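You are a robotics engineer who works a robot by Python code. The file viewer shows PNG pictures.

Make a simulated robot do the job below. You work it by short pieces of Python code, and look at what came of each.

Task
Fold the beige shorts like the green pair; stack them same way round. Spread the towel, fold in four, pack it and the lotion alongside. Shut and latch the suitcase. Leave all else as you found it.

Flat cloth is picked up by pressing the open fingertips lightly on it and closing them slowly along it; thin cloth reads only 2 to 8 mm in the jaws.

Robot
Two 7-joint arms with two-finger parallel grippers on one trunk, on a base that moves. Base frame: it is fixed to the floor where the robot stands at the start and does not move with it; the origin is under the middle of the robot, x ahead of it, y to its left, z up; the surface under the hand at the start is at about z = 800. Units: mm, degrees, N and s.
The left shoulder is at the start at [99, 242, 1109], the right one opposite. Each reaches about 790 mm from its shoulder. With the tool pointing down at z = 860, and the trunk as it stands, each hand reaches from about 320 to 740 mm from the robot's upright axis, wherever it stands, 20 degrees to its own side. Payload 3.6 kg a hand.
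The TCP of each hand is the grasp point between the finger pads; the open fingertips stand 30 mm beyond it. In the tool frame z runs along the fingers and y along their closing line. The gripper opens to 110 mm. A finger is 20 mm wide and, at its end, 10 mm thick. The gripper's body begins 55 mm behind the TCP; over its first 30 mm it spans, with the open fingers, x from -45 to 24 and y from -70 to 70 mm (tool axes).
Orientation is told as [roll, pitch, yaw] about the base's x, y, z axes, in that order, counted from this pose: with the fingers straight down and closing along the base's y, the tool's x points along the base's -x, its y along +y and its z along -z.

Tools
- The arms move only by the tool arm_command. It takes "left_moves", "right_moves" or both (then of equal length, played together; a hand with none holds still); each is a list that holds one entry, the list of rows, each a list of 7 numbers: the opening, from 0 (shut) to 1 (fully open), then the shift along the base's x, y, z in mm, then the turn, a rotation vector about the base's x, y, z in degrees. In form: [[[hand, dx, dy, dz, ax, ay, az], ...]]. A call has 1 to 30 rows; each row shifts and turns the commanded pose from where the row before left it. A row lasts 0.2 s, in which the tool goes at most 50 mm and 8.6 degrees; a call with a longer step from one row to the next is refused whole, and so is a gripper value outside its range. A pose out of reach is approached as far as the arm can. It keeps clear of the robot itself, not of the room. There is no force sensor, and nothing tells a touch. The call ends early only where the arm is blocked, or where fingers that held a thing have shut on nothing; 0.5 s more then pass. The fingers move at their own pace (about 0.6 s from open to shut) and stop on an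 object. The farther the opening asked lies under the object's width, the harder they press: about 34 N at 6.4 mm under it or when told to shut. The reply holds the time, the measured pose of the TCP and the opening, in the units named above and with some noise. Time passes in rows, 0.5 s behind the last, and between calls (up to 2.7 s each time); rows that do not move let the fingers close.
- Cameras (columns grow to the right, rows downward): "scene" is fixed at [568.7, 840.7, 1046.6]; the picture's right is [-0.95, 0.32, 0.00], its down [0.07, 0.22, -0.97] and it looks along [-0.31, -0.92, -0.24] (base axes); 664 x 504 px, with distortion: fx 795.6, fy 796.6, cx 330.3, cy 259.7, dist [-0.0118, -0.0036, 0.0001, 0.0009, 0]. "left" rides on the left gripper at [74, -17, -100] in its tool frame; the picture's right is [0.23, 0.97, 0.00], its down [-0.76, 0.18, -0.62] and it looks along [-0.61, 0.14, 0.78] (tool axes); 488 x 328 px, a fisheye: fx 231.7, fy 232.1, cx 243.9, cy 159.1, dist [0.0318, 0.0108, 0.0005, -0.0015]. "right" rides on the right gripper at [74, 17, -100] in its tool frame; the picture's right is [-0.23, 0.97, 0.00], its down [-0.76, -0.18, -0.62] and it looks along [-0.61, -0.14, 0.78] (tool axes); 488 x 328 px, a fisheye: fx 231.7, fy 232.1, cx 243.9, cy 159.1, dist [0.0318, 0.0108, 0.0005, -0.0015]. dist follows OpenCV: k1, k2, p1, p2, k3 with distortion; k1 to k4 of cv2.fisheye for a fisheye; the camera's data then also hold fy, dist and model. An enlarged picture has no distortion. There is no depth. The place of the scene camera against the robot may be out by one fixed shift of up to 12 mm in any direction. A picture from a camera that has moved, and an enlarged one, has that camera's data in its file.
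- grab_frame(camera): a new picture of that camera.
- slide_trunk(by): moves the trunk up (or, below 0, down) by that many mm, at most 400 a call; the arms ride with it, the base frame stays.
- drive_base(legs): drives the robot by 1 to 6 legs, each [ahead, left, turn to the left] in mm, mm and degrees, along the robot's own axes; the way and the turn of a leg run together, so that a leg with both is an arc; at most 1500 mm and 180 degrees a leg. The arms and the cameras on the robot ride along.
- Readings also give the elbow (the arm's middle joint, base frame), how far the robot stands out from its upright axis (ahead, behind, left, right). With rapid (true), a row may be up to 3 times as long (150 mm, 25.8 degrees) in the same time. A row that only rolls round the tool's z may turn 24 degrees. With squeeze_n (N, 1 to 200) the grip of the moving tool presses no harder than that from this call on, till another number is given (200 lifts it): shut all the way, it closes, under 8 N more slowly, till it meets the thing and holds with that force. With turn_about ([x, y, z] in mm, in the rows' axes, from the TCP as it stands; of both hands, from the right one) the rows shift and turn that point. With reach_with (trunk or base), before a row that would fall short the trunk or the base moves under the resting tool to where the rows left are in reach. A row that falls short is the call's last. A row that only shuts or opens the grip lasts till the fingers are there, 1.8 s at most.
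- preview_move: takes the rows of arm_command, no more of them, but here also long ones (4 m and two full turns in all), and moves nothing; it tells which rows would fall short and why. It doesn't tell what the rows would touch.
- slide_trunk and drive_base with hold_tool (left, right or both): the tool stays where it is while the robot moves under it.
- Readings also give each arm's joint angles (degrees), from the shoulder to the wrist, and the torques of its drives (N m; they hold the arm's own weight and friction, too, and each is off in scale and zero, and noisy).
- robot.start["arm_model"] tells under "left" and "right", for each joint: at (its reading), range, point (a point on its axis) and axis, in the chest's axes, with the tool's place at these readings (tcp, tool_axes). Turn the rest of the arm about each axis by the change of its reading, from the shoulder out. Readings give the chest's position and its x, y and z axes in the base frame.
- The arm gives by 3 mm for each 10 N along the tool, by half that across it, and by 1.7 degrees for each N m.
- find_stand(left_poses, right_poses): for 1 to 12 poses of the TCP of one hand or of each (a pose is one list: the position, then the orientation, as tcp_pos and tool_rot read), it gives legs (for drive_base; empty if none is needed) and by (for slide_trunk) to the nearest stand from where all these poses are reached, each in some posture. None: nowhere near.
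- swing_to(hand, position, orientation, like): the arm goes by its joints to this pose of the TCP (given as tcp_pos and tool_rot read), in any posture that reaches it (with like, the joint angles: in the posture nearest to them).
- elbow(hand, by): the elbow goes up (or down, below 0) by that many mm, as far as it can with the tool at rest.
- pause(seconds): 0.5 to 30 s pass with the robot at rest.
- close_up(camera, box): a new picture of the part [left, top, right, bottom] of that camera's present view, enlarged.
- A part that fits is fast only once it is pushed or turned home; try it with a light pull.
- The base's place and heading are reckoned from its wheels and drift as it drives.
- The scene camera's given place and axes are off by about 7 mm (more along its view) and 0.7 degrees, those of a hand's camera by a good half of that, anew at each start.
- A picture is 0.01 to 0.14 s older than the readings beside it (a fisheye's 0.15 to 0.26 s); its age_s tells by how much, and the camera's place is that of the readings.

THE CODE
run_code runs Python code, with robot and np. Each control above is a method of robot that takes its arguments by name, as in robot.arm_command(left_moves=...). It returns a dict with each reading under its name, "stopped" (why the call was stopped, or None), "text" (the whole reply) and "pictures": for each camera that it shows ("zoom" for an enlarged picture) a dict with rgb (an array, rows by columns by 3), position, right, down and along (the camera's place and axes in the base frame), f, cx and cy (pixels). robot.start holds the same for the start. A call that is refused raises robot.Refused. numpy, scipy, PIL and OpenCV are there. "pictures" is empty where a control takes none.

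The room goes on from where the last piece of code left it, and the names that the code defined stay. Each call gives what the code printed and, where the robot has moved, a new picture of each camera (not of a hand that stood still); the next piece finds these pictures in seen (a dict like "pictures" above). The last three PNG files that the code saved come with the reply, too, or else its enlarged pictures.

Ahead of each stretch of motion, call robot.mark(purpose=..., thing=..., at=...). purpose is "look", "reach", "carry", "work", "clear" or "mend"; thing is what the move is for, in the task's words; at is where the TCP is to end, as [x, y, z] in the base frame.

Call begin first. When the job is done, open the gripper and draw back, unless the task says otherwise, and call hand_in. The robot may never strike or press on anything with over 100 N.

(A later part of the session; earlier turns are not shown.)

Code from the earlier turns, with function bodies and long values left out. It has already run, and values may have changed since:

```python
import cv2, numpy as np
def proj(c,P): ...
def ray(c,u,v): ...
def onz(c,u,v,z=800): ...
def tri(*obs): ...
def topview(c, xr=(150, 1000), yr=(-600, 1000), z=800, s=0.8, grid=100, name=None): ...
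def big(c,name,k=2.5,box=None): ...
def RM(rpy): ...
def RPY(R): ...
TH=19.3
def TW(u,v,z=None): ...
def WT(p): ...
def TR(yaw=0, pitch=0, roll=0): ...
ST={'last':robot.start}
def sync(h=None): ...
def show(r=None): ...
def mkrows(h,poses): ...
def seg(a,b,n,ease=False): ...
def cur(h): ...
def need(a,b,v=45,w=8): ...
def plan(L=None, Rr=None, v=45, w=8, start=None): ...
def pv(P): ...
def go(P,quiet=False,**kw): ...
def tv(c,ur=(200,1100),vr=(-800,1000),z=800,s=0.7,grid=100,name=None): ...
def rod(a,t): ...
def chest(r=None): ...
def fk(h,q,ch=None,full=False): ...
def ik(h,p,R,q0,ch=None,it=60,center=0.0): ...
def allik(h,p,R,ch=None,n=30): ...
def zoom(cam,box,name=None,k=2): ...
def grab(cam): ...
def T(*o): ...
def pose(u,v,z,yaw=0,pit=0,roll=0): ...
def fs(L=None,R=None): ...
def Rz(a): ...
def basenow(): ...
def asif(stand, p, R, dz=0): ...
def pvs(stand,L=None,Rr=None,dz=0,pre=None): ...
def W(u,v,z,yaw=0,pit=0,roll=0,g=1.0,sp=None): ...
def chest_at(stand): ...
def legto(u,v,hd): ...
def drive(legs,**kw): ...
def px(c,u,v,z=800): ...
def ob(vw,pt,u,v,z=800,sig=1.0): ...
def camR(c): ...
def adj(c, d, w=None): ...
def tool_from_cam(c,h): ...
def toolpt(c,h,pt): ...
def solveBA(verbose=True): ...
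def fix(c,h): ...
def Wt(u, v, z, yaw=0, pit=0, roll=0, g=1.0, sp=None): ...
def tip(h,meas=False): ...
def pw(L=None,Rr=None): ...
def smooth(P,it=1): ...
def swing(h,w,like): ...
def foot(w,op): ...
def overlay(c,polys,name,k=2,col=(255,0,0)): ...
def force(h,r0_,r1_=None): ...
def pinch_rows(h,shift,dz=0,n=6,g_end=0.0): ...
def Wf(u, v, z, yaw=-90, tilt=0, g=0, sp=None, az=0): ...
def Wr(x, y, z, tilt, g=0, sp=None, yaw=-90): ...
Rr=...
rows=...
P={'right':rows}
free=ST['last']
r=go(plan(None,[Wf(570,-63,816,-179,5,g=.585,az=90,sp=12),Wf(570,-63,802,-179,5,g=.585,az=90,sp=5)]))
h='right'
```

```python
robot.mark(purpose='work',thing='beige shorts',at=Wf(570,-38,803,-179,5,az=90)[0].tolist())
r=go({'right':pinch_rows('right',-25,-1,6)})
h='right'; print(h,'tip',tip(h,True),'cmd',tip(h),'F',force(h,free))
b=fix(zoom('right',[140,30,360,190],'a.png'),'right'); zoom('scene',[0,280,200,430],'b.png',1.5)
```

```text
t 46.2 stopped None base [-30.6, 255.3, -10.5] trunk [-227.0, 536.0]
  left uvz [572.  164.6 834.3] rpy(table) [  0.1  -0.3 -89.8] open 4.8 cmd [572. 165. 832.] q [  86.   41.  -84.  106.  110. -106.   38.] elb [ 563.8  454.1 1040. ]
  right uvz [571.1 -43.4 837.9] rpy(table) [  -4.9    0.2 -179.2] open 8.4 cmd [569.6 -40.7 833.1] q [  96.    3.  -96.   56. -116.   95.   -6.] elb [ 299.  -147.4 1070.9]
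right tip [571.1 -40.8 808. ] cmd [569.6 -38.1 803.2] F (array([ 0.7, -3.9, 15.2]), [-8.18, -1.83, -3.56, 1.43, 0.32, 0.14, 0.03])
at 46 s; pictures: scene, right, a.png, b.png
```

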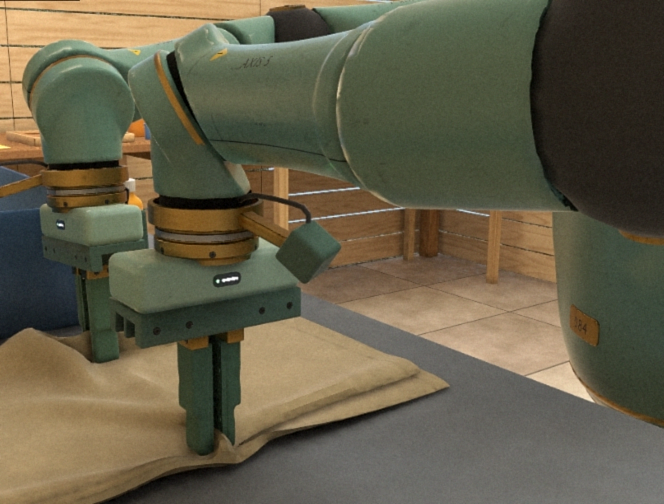

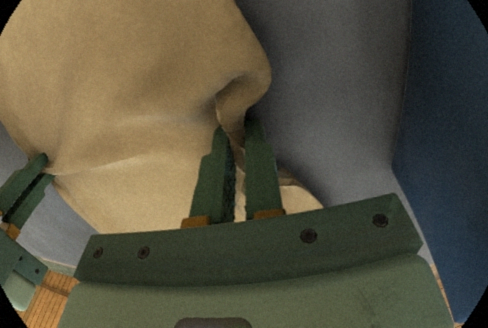

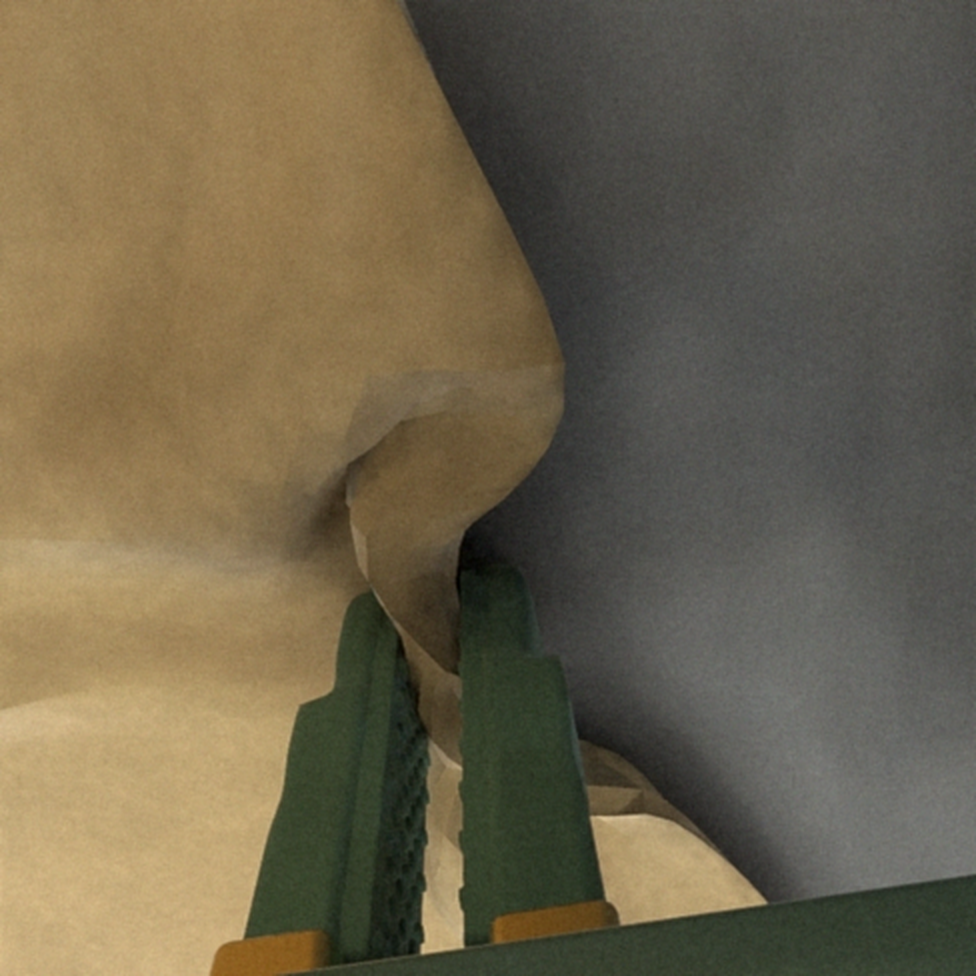

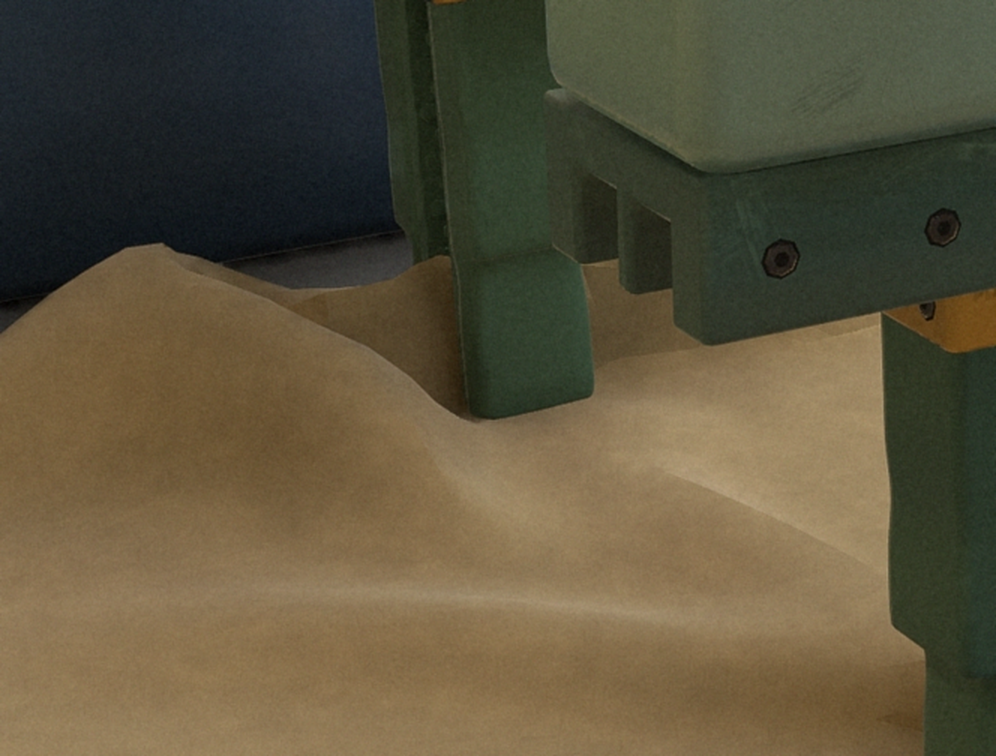

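```python
L=[Wf(572,165,830,sp=12),Wf(585,167,950,-90,8,sp=30),Wf(615,175,1115,-92,35,sp=35)]
Rr=[Wf(571,-39,834,-179,5,az=90,sp=12),Wf(584,-37,952,-180,10,az=30,sp=30),Wf(608,-29,1115,-182,35,az=5,sp=35)]
P=smooth(plan(L,Rr)); r=pv(P)
if 'every row is in reach' in r['text']:
    robot.mark(purpose='carry',thing='beige shorts',at=Wf(580,-410,835,-180)[0].tolist())
    r=go(P)
```

```text
13 rows: every row is in reach
t 49.4 stopped None base [-30.6, 255.3, -10.5] trunk [-227.0, 536.0]
  left uvz [ 599.   175.  1137.6] rpy(table) [ 34.8   0.8 -91.7] open 3.6 cmd [ 597.8  175.  1139.6] q [ 133.   39.  -90.  114.  134. -134.   56.] elb [ 543.1  455.1 1239.1]
  right uvz [ 592.9  -31.6 1136.1] rpy(table) [  -4.7   34.7 -183.4] open 8.1 cmd [ 590.9  -30.5 1139.6] q [ 120.   14.  -79.   80. -123.   93.   13.] elb [ 254.9 -194.2 1201.7]
at 50 s; pictures: scene, right, left
```

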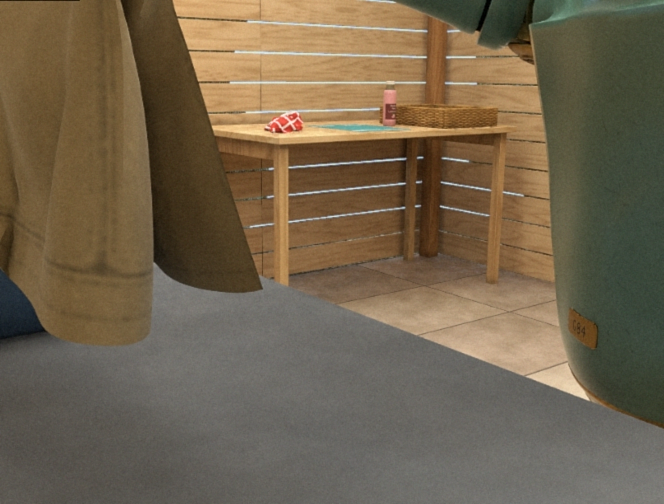

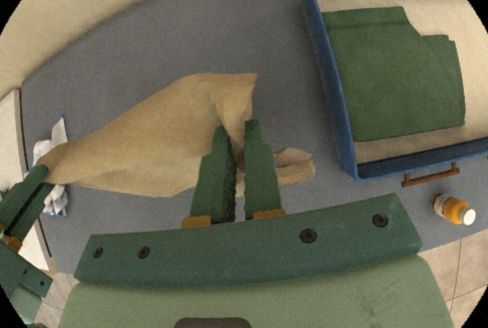

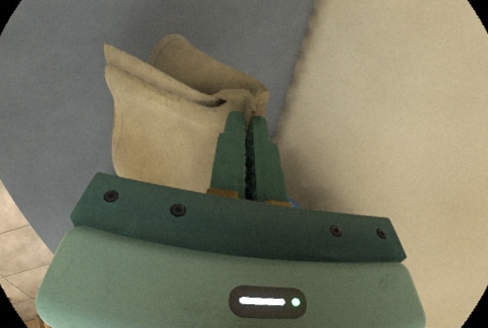

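```python
b=fix(zoom('right',[20,30,340,230],'a.png'),'right'); a=fix(zoom('left',[80,10,310,200],'b.png'),'left'); s=fix(zoom('scene',[0,0,330,400],'c.png',1.4),'scene')
sc=fix(seen['scene'],'scene')
print('leg inner corner',T((sc,262,290),(fix(seen['left'],'left'),105,43)))
print('waist fold',T((sc,120,345),(fix(seen['left'],'left'),172,34)))
```

```text
leg inner corner (array([548.5, 186.1, 912.9]), [0.4, 0.4])
waist fold (array([641.5, 188.5, 896.3]), [2.0, 2.0])
at 55 s; pictures: a.png, b.png, c.png
```

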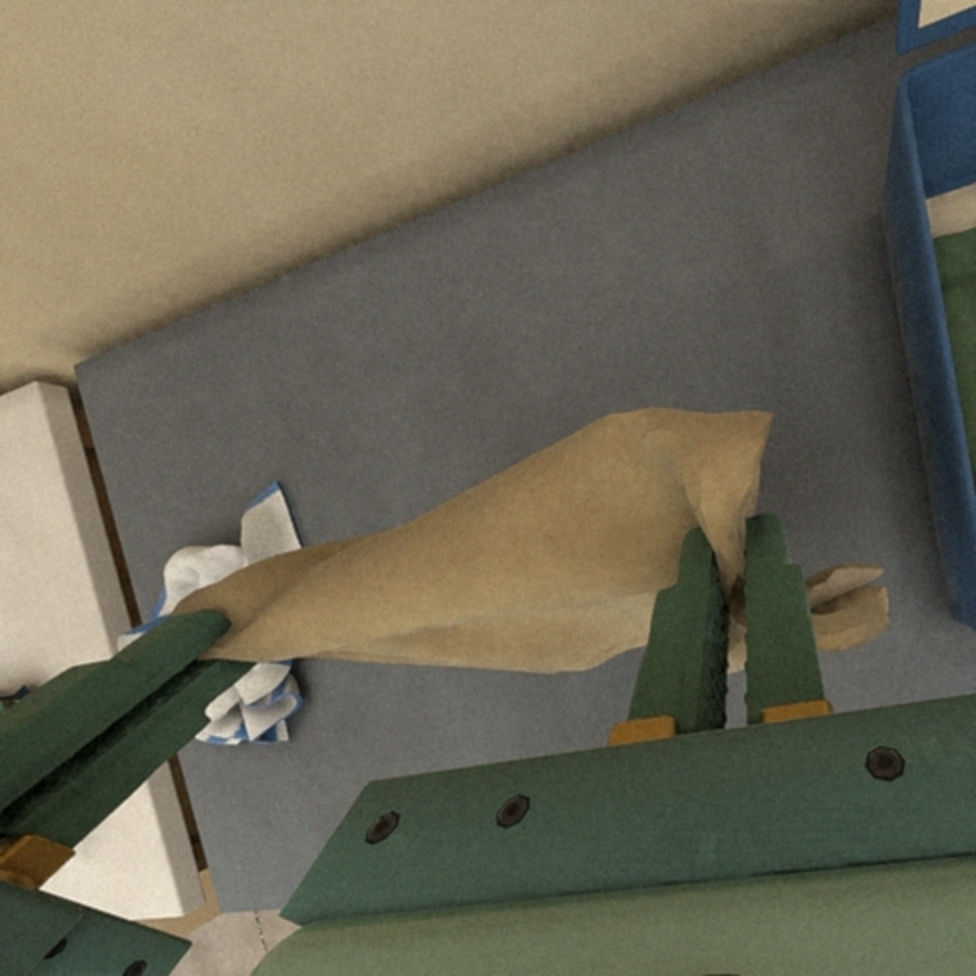

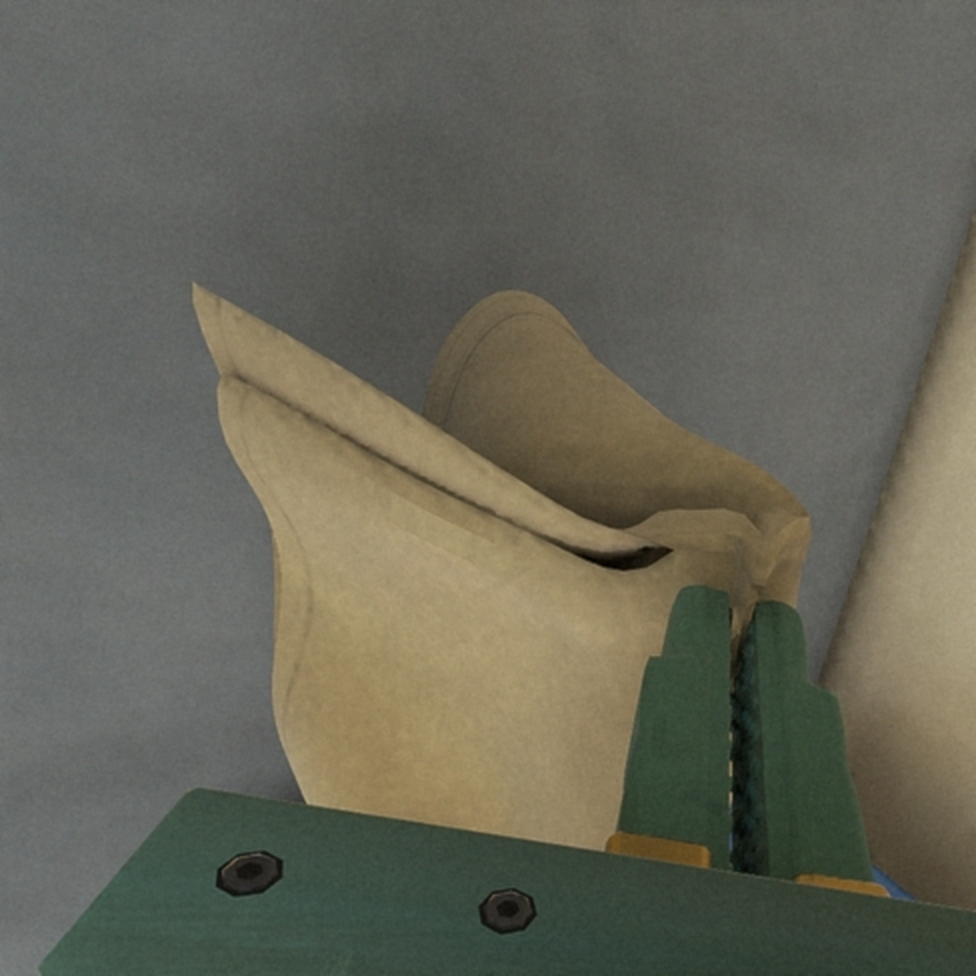

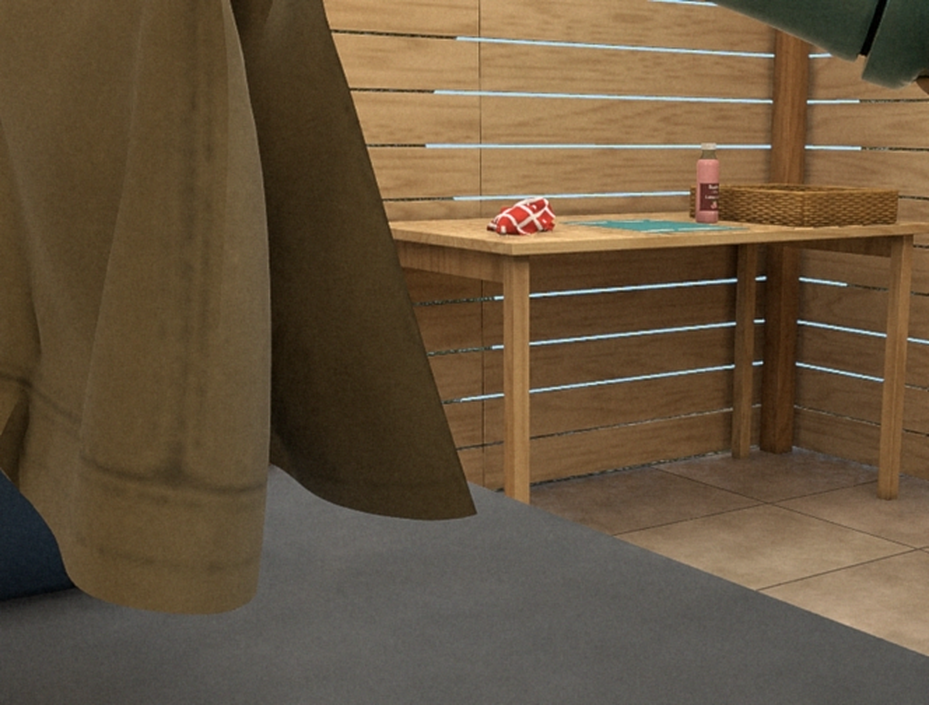

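```python
L1=[Wr(600,190,1208,55,yaw=-80)]; R1=[Wr(630,-10,1208,55,yaw=-172)]
print(WT(L1[0][0]),WT(R1[0][0]),np.linalg.norm((L1[0][0]+30*L1[0][1][:,2])-(R1[0][0]+30*R1[0][1][:,2])))
pv(plan(L1,R1))
for st in ((70,-290,0),(90,-290,0),(70,-330,0)):
    b,h=basenow()
    def back(w):
        bs=np.r_[TW(st[0],st[1]),0]; M=Rz(st[2]+TH-h); return (bs+M@(w[0]-b),M@w[1],w[2])
    L=[back(L1[0])]+[Wf(u,-203,z,-90,t) for u,z,t in ((780,1190,60),(850,1090,60),(815,1040,52),(700,935,28),(600,865,5),(580,845,0))]
    Rr=[back(R1[0])]+[Wf(u,-405,z,-180,t) for u,z,t in ((780,1190,60),(850,1090,60),(815,1040,52),(700,935,28),(600,865,5),(580,845,0))]
    pvs(st,L,Rr)
```

```text
[ 649.3  130.  1225.2] [ 575.9  -58.5 1225.2] 202.23748416156687
5 rows: every row is in reach
(70, -290, 0) 0 every row is in reach
(90, -290, 0) 0 every row is in reach
(70, -330, 0) 0 every row is in reach
at 55 s; pictures: scene
```

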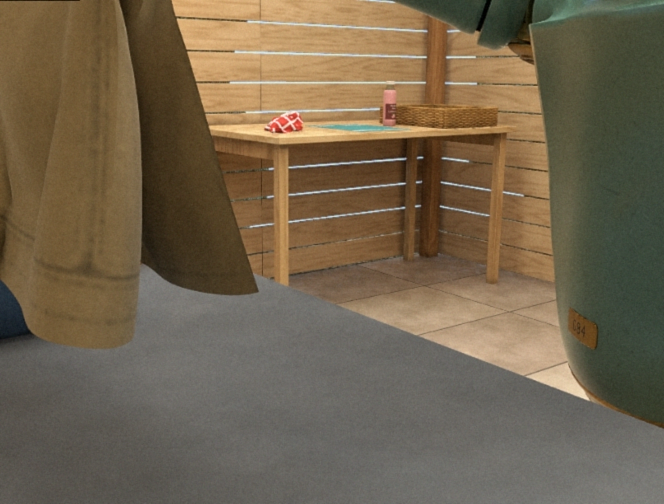

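```python
r=go(plan(L1,R1,v=28))
if not r['stopped'] and r['left_opening']>2 and r['right_opening']>6:
    r=drive([legto(70,-330,0)])
    for h in ('left','right'): print(h,tip(h,True))
    b=fix(zoom('right',[20,0,468,220],'a.png'),'right'); a=fix(zoom('left',[20,0,400,220],'b.png'),'left')
    tv(b,z=820,ur=(450,950),vr=(-800,0),s=1.4,grid=50,name='c.png')
```

```text
t 56.8 stopped None base [-30.6, 255.3, -10.5] trunk [-227.0, 536.0]
  left uvz [ 650.8  129.5 1223.6] rpy(table) [  54.1   -8.3 -114.2] open 3.6 cmd [ 649.3  130.  1225.2] q [ 115.   39.  -61.  109.  102. -122.   21.] elb [ 565.8  444.8 1176.9]
  right uvz [ 577.1  -59.6 1222.4] rpy(table) [  11.8   54.3 -195.8] open 7.8 cmd [ 575.9  -58.5 1225.2] q [ 134.   13.  -88.   87. -146.  104.   35.] elb [ 233.4 -171.9 1270.1]
t 60.8 stopped None base [172.3, -282.9, 20.3] trunk [-225.0, 538.0]
  left uvz [ 644.9 -127.8 1223.5] rpy(table) [ 54.1  -8.2 -83.3] open 3.3 cmd [ 644.9 -127.8 1223.5] q [ 115.   39.  -61.  109.  102. -122.   21.] elb [ 410.1  100.1 1178. ]
  right uvz [ 679.  -327.5 1222.6] rpy(table) [  11.6   54.2 -165.2] open 7.5 cmd [ 679.  -327.5 1222.6] q [ 134.   13.  -88.   87. -146.  104.   35.] elb [ 441.7 -599.6 1270. ]
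  stand [  69.1 -323.9] 1.0
left [ 669.3 -127.5 1206.1]
right [ 703.6 -327.3 1205.4]
at 63 s; pictures: scene, right, left, a.png, b.png, c.png
```

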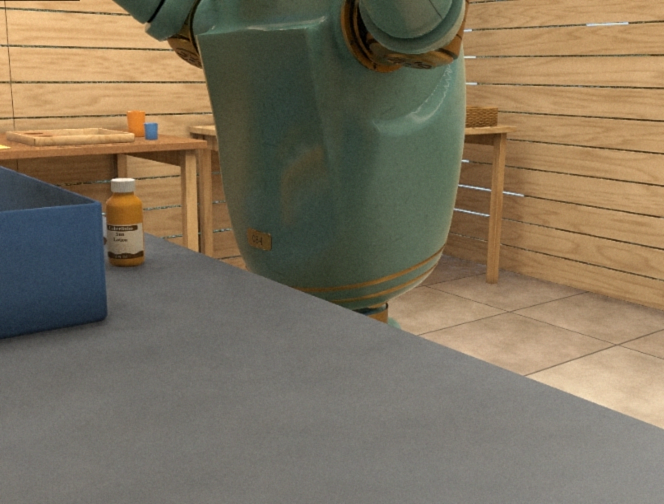

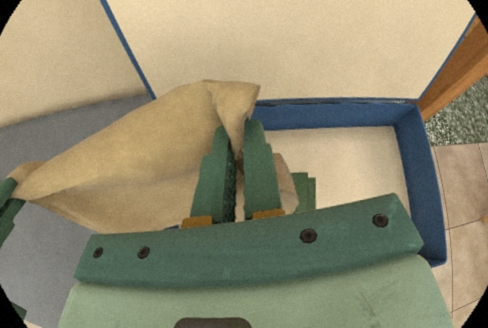

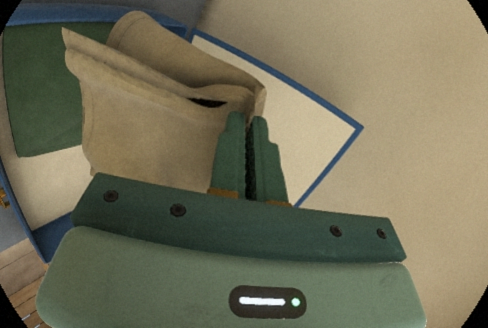

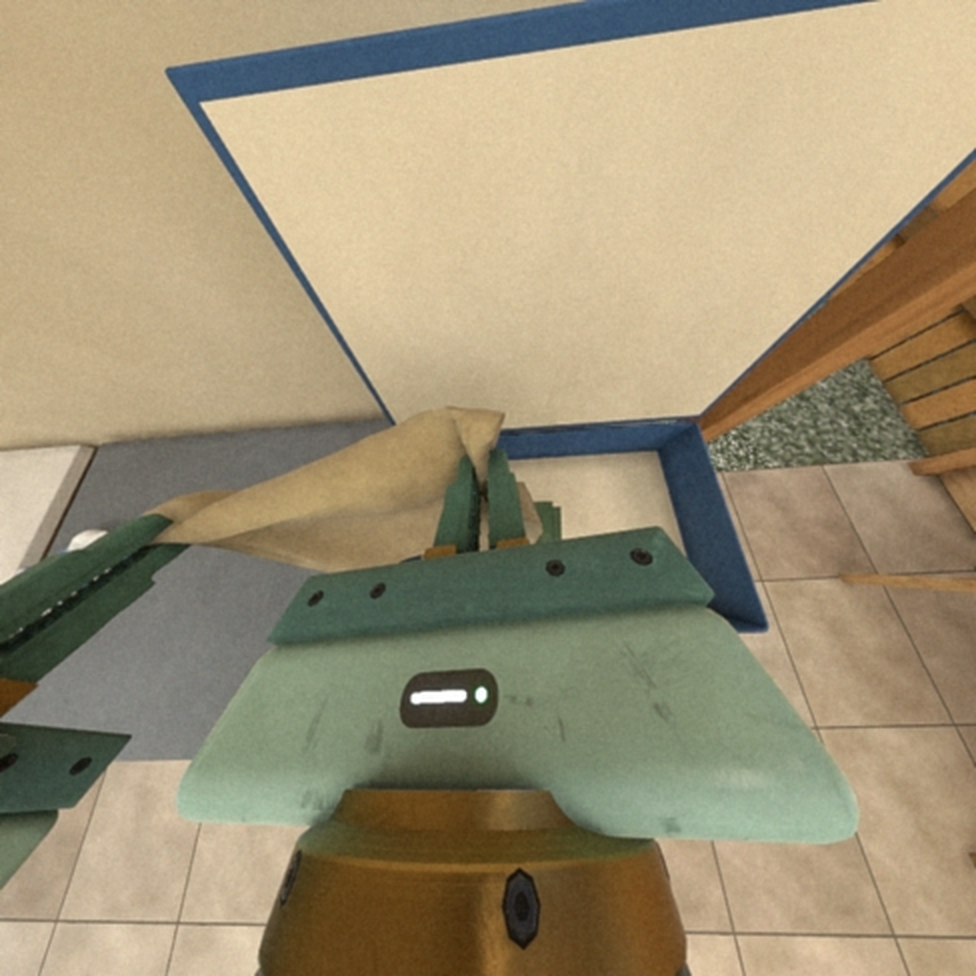

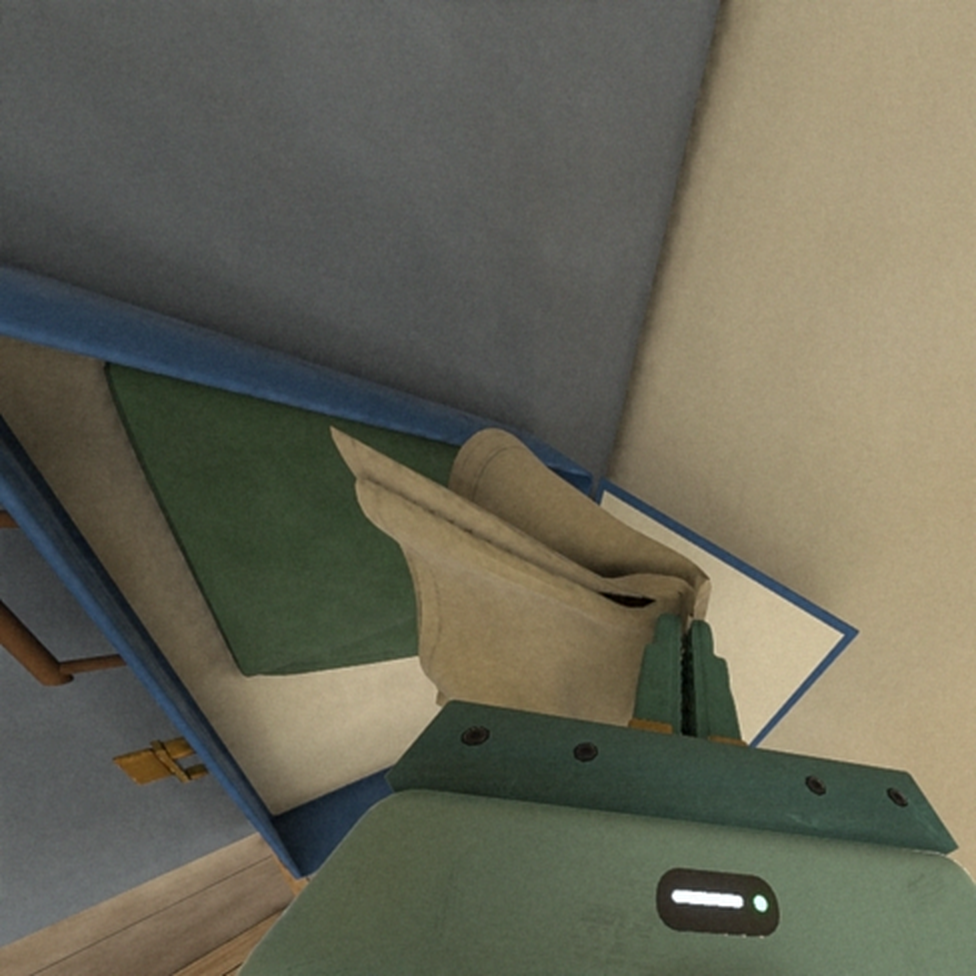

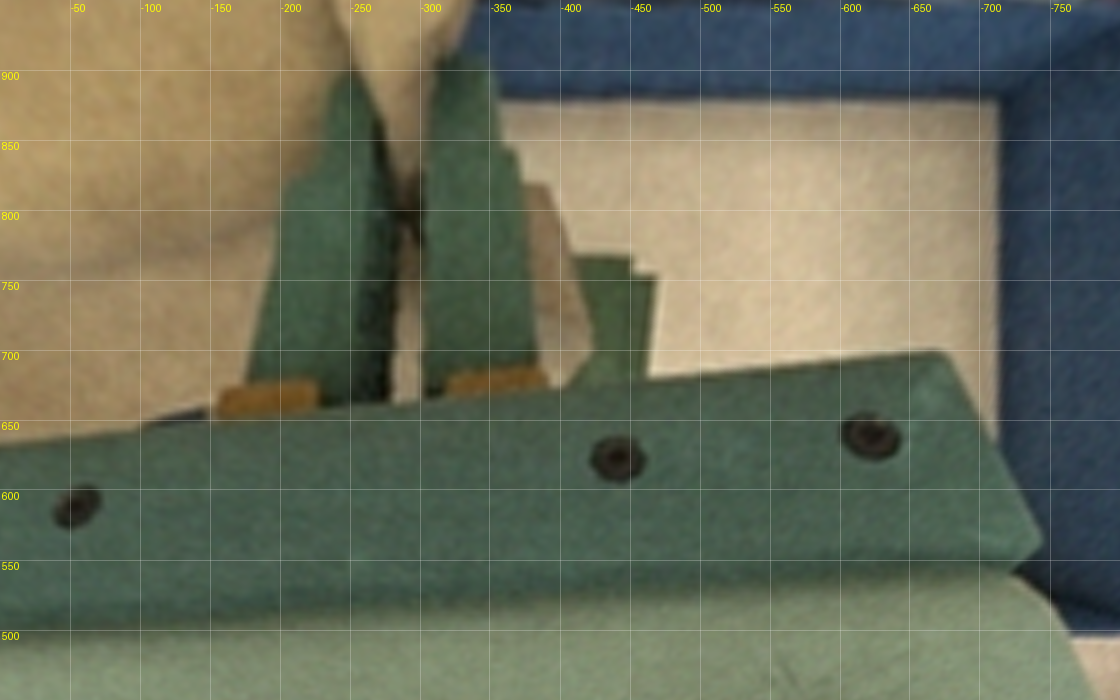

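```python
print('green near-left',WT(onz(a,108/2,366/2,818)),'near-right',WT(onz(a,245/2,675/2,815)))
print('lid top-left',T((b,167/2,69/2),(a,858/2,632/2)))
print('rim back right',WT(onz(b,697/2,420/2,918)),'rim front right',WT(onz(b,767/2,631/2,918)),WT(onz(a,298/2,878/2,918)))
print('rim back left',WT(onz(a,594/2,478/2,918)),'left rim',WT(onz(a,0,268/2,918)))
print('lid bottom left',WT(onz(a,603/2,480/2,925)))
print('legs inner corner px',WT(onz(a,332/2,427/2,1003)),'waist',WT(onz(a,490/2,430/2,960)))
keep={'lidR':b,'lidL':a}
```

```text
green near-left [ 571.8 -172.   818. ] near-right [ 563.5 -439.   815. ]
lid top-left (array([ 951.2, -139.8, 1291.4]), [5.1, 5.1])
rim back right [ 893.6 -735.1  918. ] rim front right [ 524.3 -727.7  918. ] [ 516.9 -725.4  918. ]
rim back left [ 884.1 -144.9  918. ] left rim [ 551.  -119.6  918. ]
lid bottom left [ 892.6 -142.9  925. ]
legs inner corner px [ 617.7 -127.4 1003. ] waist [ 724.5 -117.3  960. ]
at 63 s; pictures: none, as the robot has not moved
```

```python
def both(pts,vl=-194,vr=-396,du=0):
    return ([Wf(p[0]+du,vl,p[1],-90,p[2],sp=p[3]) for p in pts],[Wf(p[0],vr,p[1],-180,p[2],sp=p[3]) for p in pts])
L,Rr=both([(770,1195,62,30),(815,1130,64,25),(848,1085,66,20),(846,1035,66,15)],du=4)
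P=smooth(plan(L,Rr)); r=pv(P)
if 'every row is in reach' in r['text']:
    r=go(P)
    b=fix(zoom('right',[20,30,400,220],'a.png'),'right'); a=fix(zoom('left',[0,0,330,220],'b.png'),'left')
```

```text
16 rows: every row is in reach
t 67.0 stopped None base [172.3, -283.0, 20.3] trunk [-225.0, 538.0]
  left uvz [ 822.5 -193.5 1047.3] rpy(table) [ 65.8  -0.3 -90.2] open 3.3 cmd [ 822.6 -194.  1047.2] q [ 92.  22. -69.  81.  44. -76.  -9.] elb [ 459.5   17.2 1060.9]
  right uvz [ 818.1 -395.4 1047.5] rpy(table) [   0.6   65.9 -179.4] open 7.5 cmd [ 818.6 -396.  1047.2] q [ 120.   16. -113.   80. -158.   66.   73.] elb [ 474.3 -621.6 1187. ]
at 67 s; pictures: scene, right, left, a.png, b.png
```

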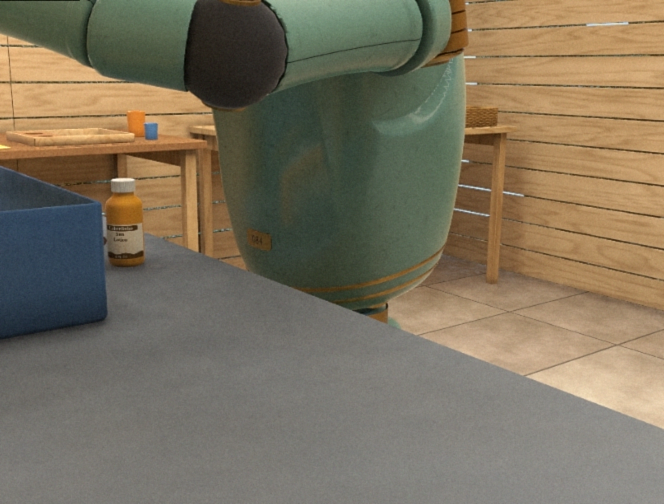

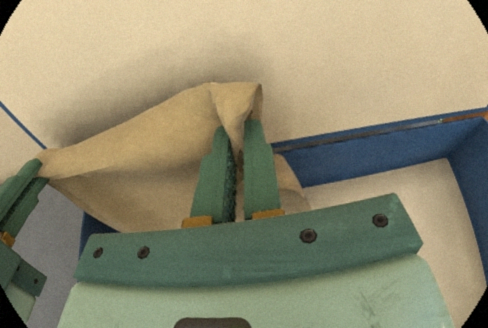

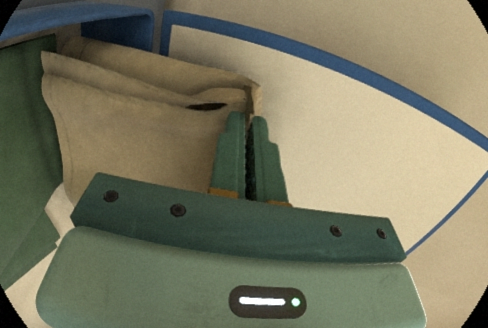

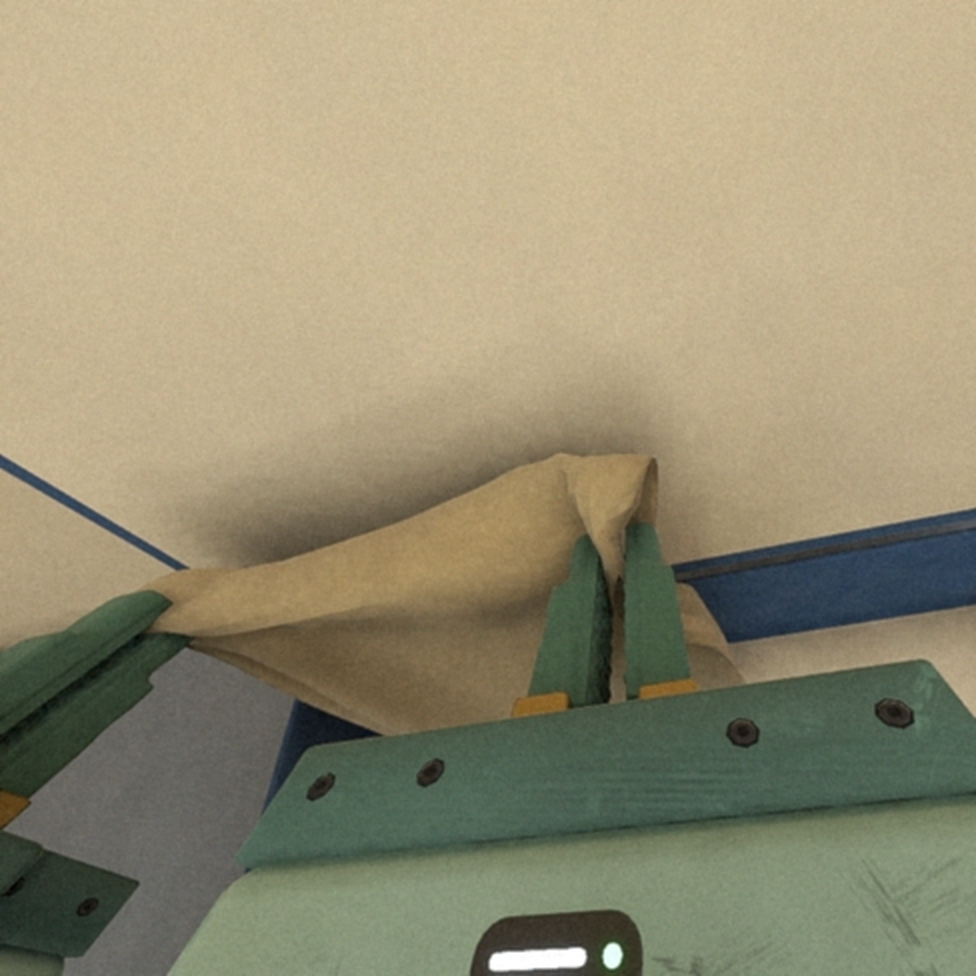

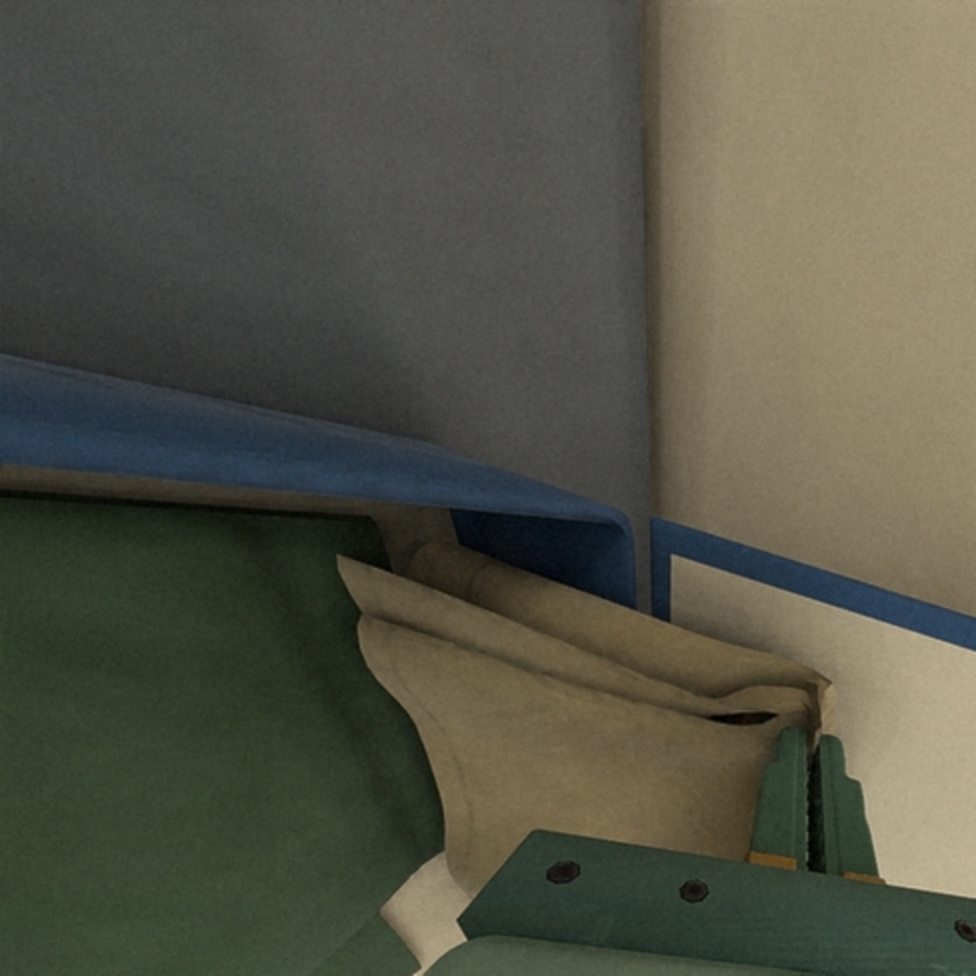

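```python
L,Rr=both([(828,1018,62,14),(765,1003,54,20),(725,978,45,20)],du=6)
P=smooth(plan(L,Rr)); r=pv(P)
if 'every row is in reach' in r['text']:
    r=go(P)
    b=fix(zoom('right',[20,0,400,220],'a.png'),'right'); a=fix(zoom('left',[30,20,300,220],'b.png'),'left')
```

```text
9 rows: every row is in reach
t 69.7 stopped None base [172.3, -282.9, 20.3] trunk [-225.0, 538.0]
  left uvz [ 709.2 -193.9  999.1] rpy(table) [ 45.2   0.1 -90.1] open 3.3 cmd [ 709.8 -194.   999.2] q [  90.   29.  -68.  102.   74. -106.    6.] elb [ 442.9   51.5 1053.1]
  right uvz [ 703.1 -395.8 1000. ] rpy(table) [   0.1   44.9 -179.9] open 7.5 cmd [ 703.8 -396.   999.2] q [ 125.   22. -113.  101. -142.   78.   68.] elb [ 458.8 -653.2 1209. ]
at 70 s; pictures: scene, right, left, a.png, b.png
```

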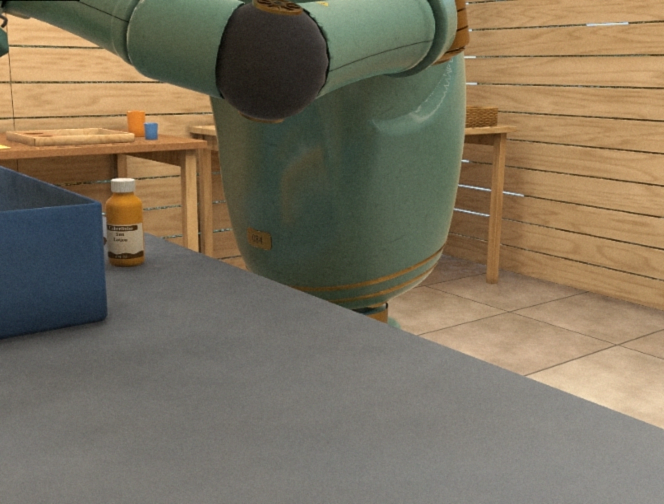

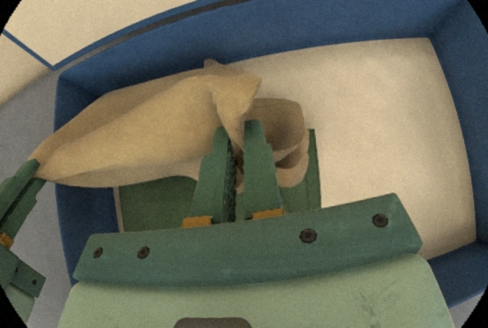

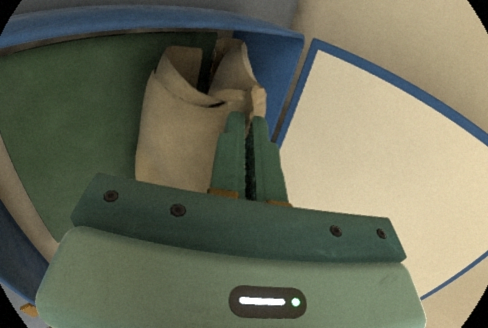

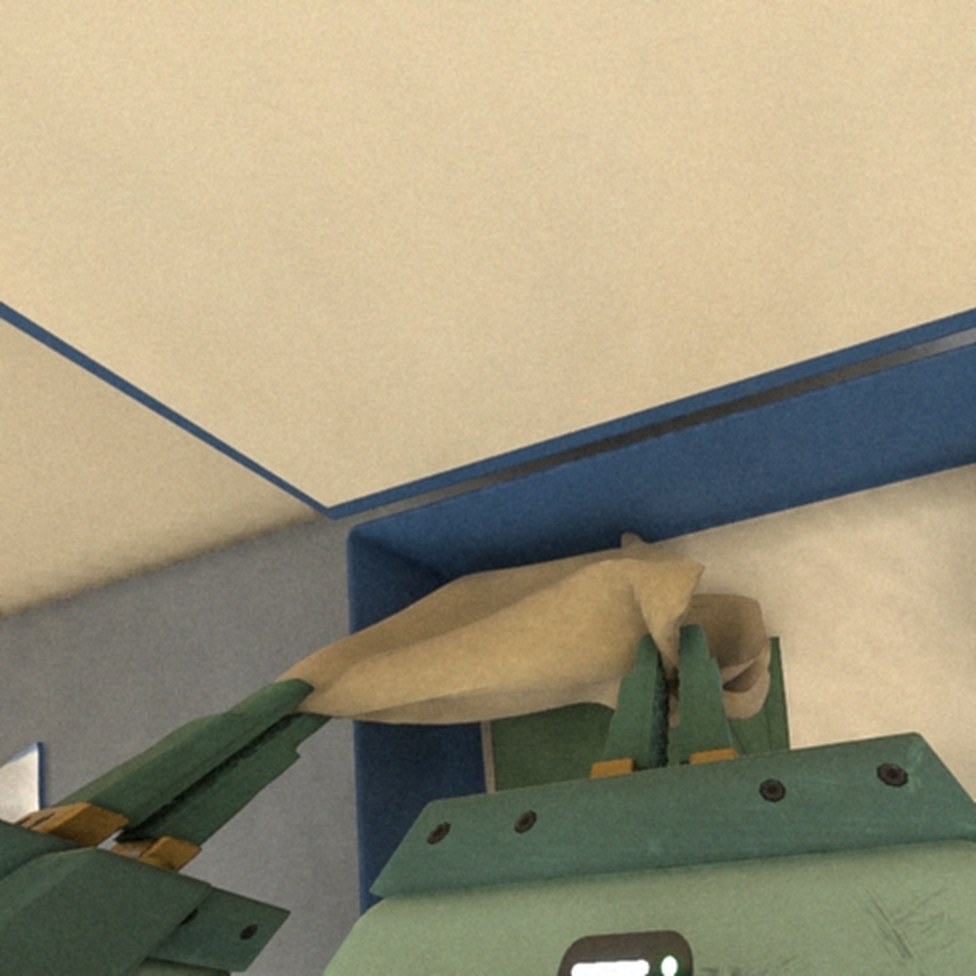

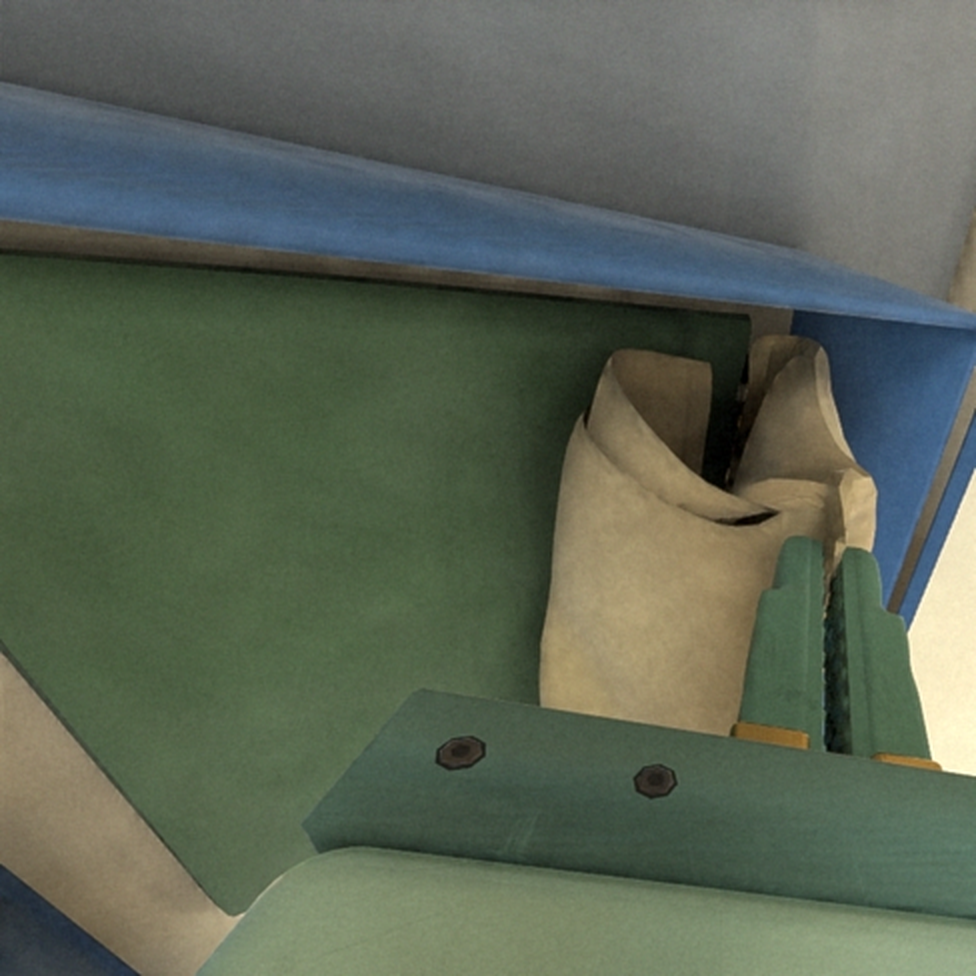

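```python
L=[Wf(668,-194,922,-90,27,sp=22),Wf(612,-194,870,-90,7,sp=20),Wf(590,-194,846,-90,0,sp=14)]
Rr=[Wf(660,-397,922,-180,27,sp=22),Wf(600,-398,870,-180,7,sp=20),Wf(576,-399,846,-180,0,sp=14)]
P=smooth(plan(L,Rr)); r=pv(P)
if 'every row is in reach' in r['text']:
    r=go(P)
    b=fix(zoom('right',[20,0,400,220],'a.png'),'right'); a=fix(zoom('left',[100,0,488,220],'b.png'),'left')
    tv(b,z=832,ur=(500,900),vr=(-600,-100),s=2,grid=50,name='c.png')
```

```text
11 rows: every row is in reach
t 72.8 stopped None base [172.4, -282.9, 20.3] trunk [-225.0, 538.0]
  left uvz [ 589.  -193.7  877.6] rpy(table) [  0.1  -0.3 -89.8] open 3.3 cmd [ 590. -194.  876.] q [  88.   30.  -77.   98.  118. -119.   15.] elb [ 439.6   53.8 1041.1]
  right uvz [ 574.2 -398.5  878.2] rpy(table) [  -0.1    0.1 -180.2] open 7.5 cmd [ 576. -399.  876.] q [ 112.   24. -109.   99. -109.   87.   49.] elb [ 472.1 -658.  1147.9]
at 73 s; pictures: scene, right, left, a.png, b.png, c.png
```

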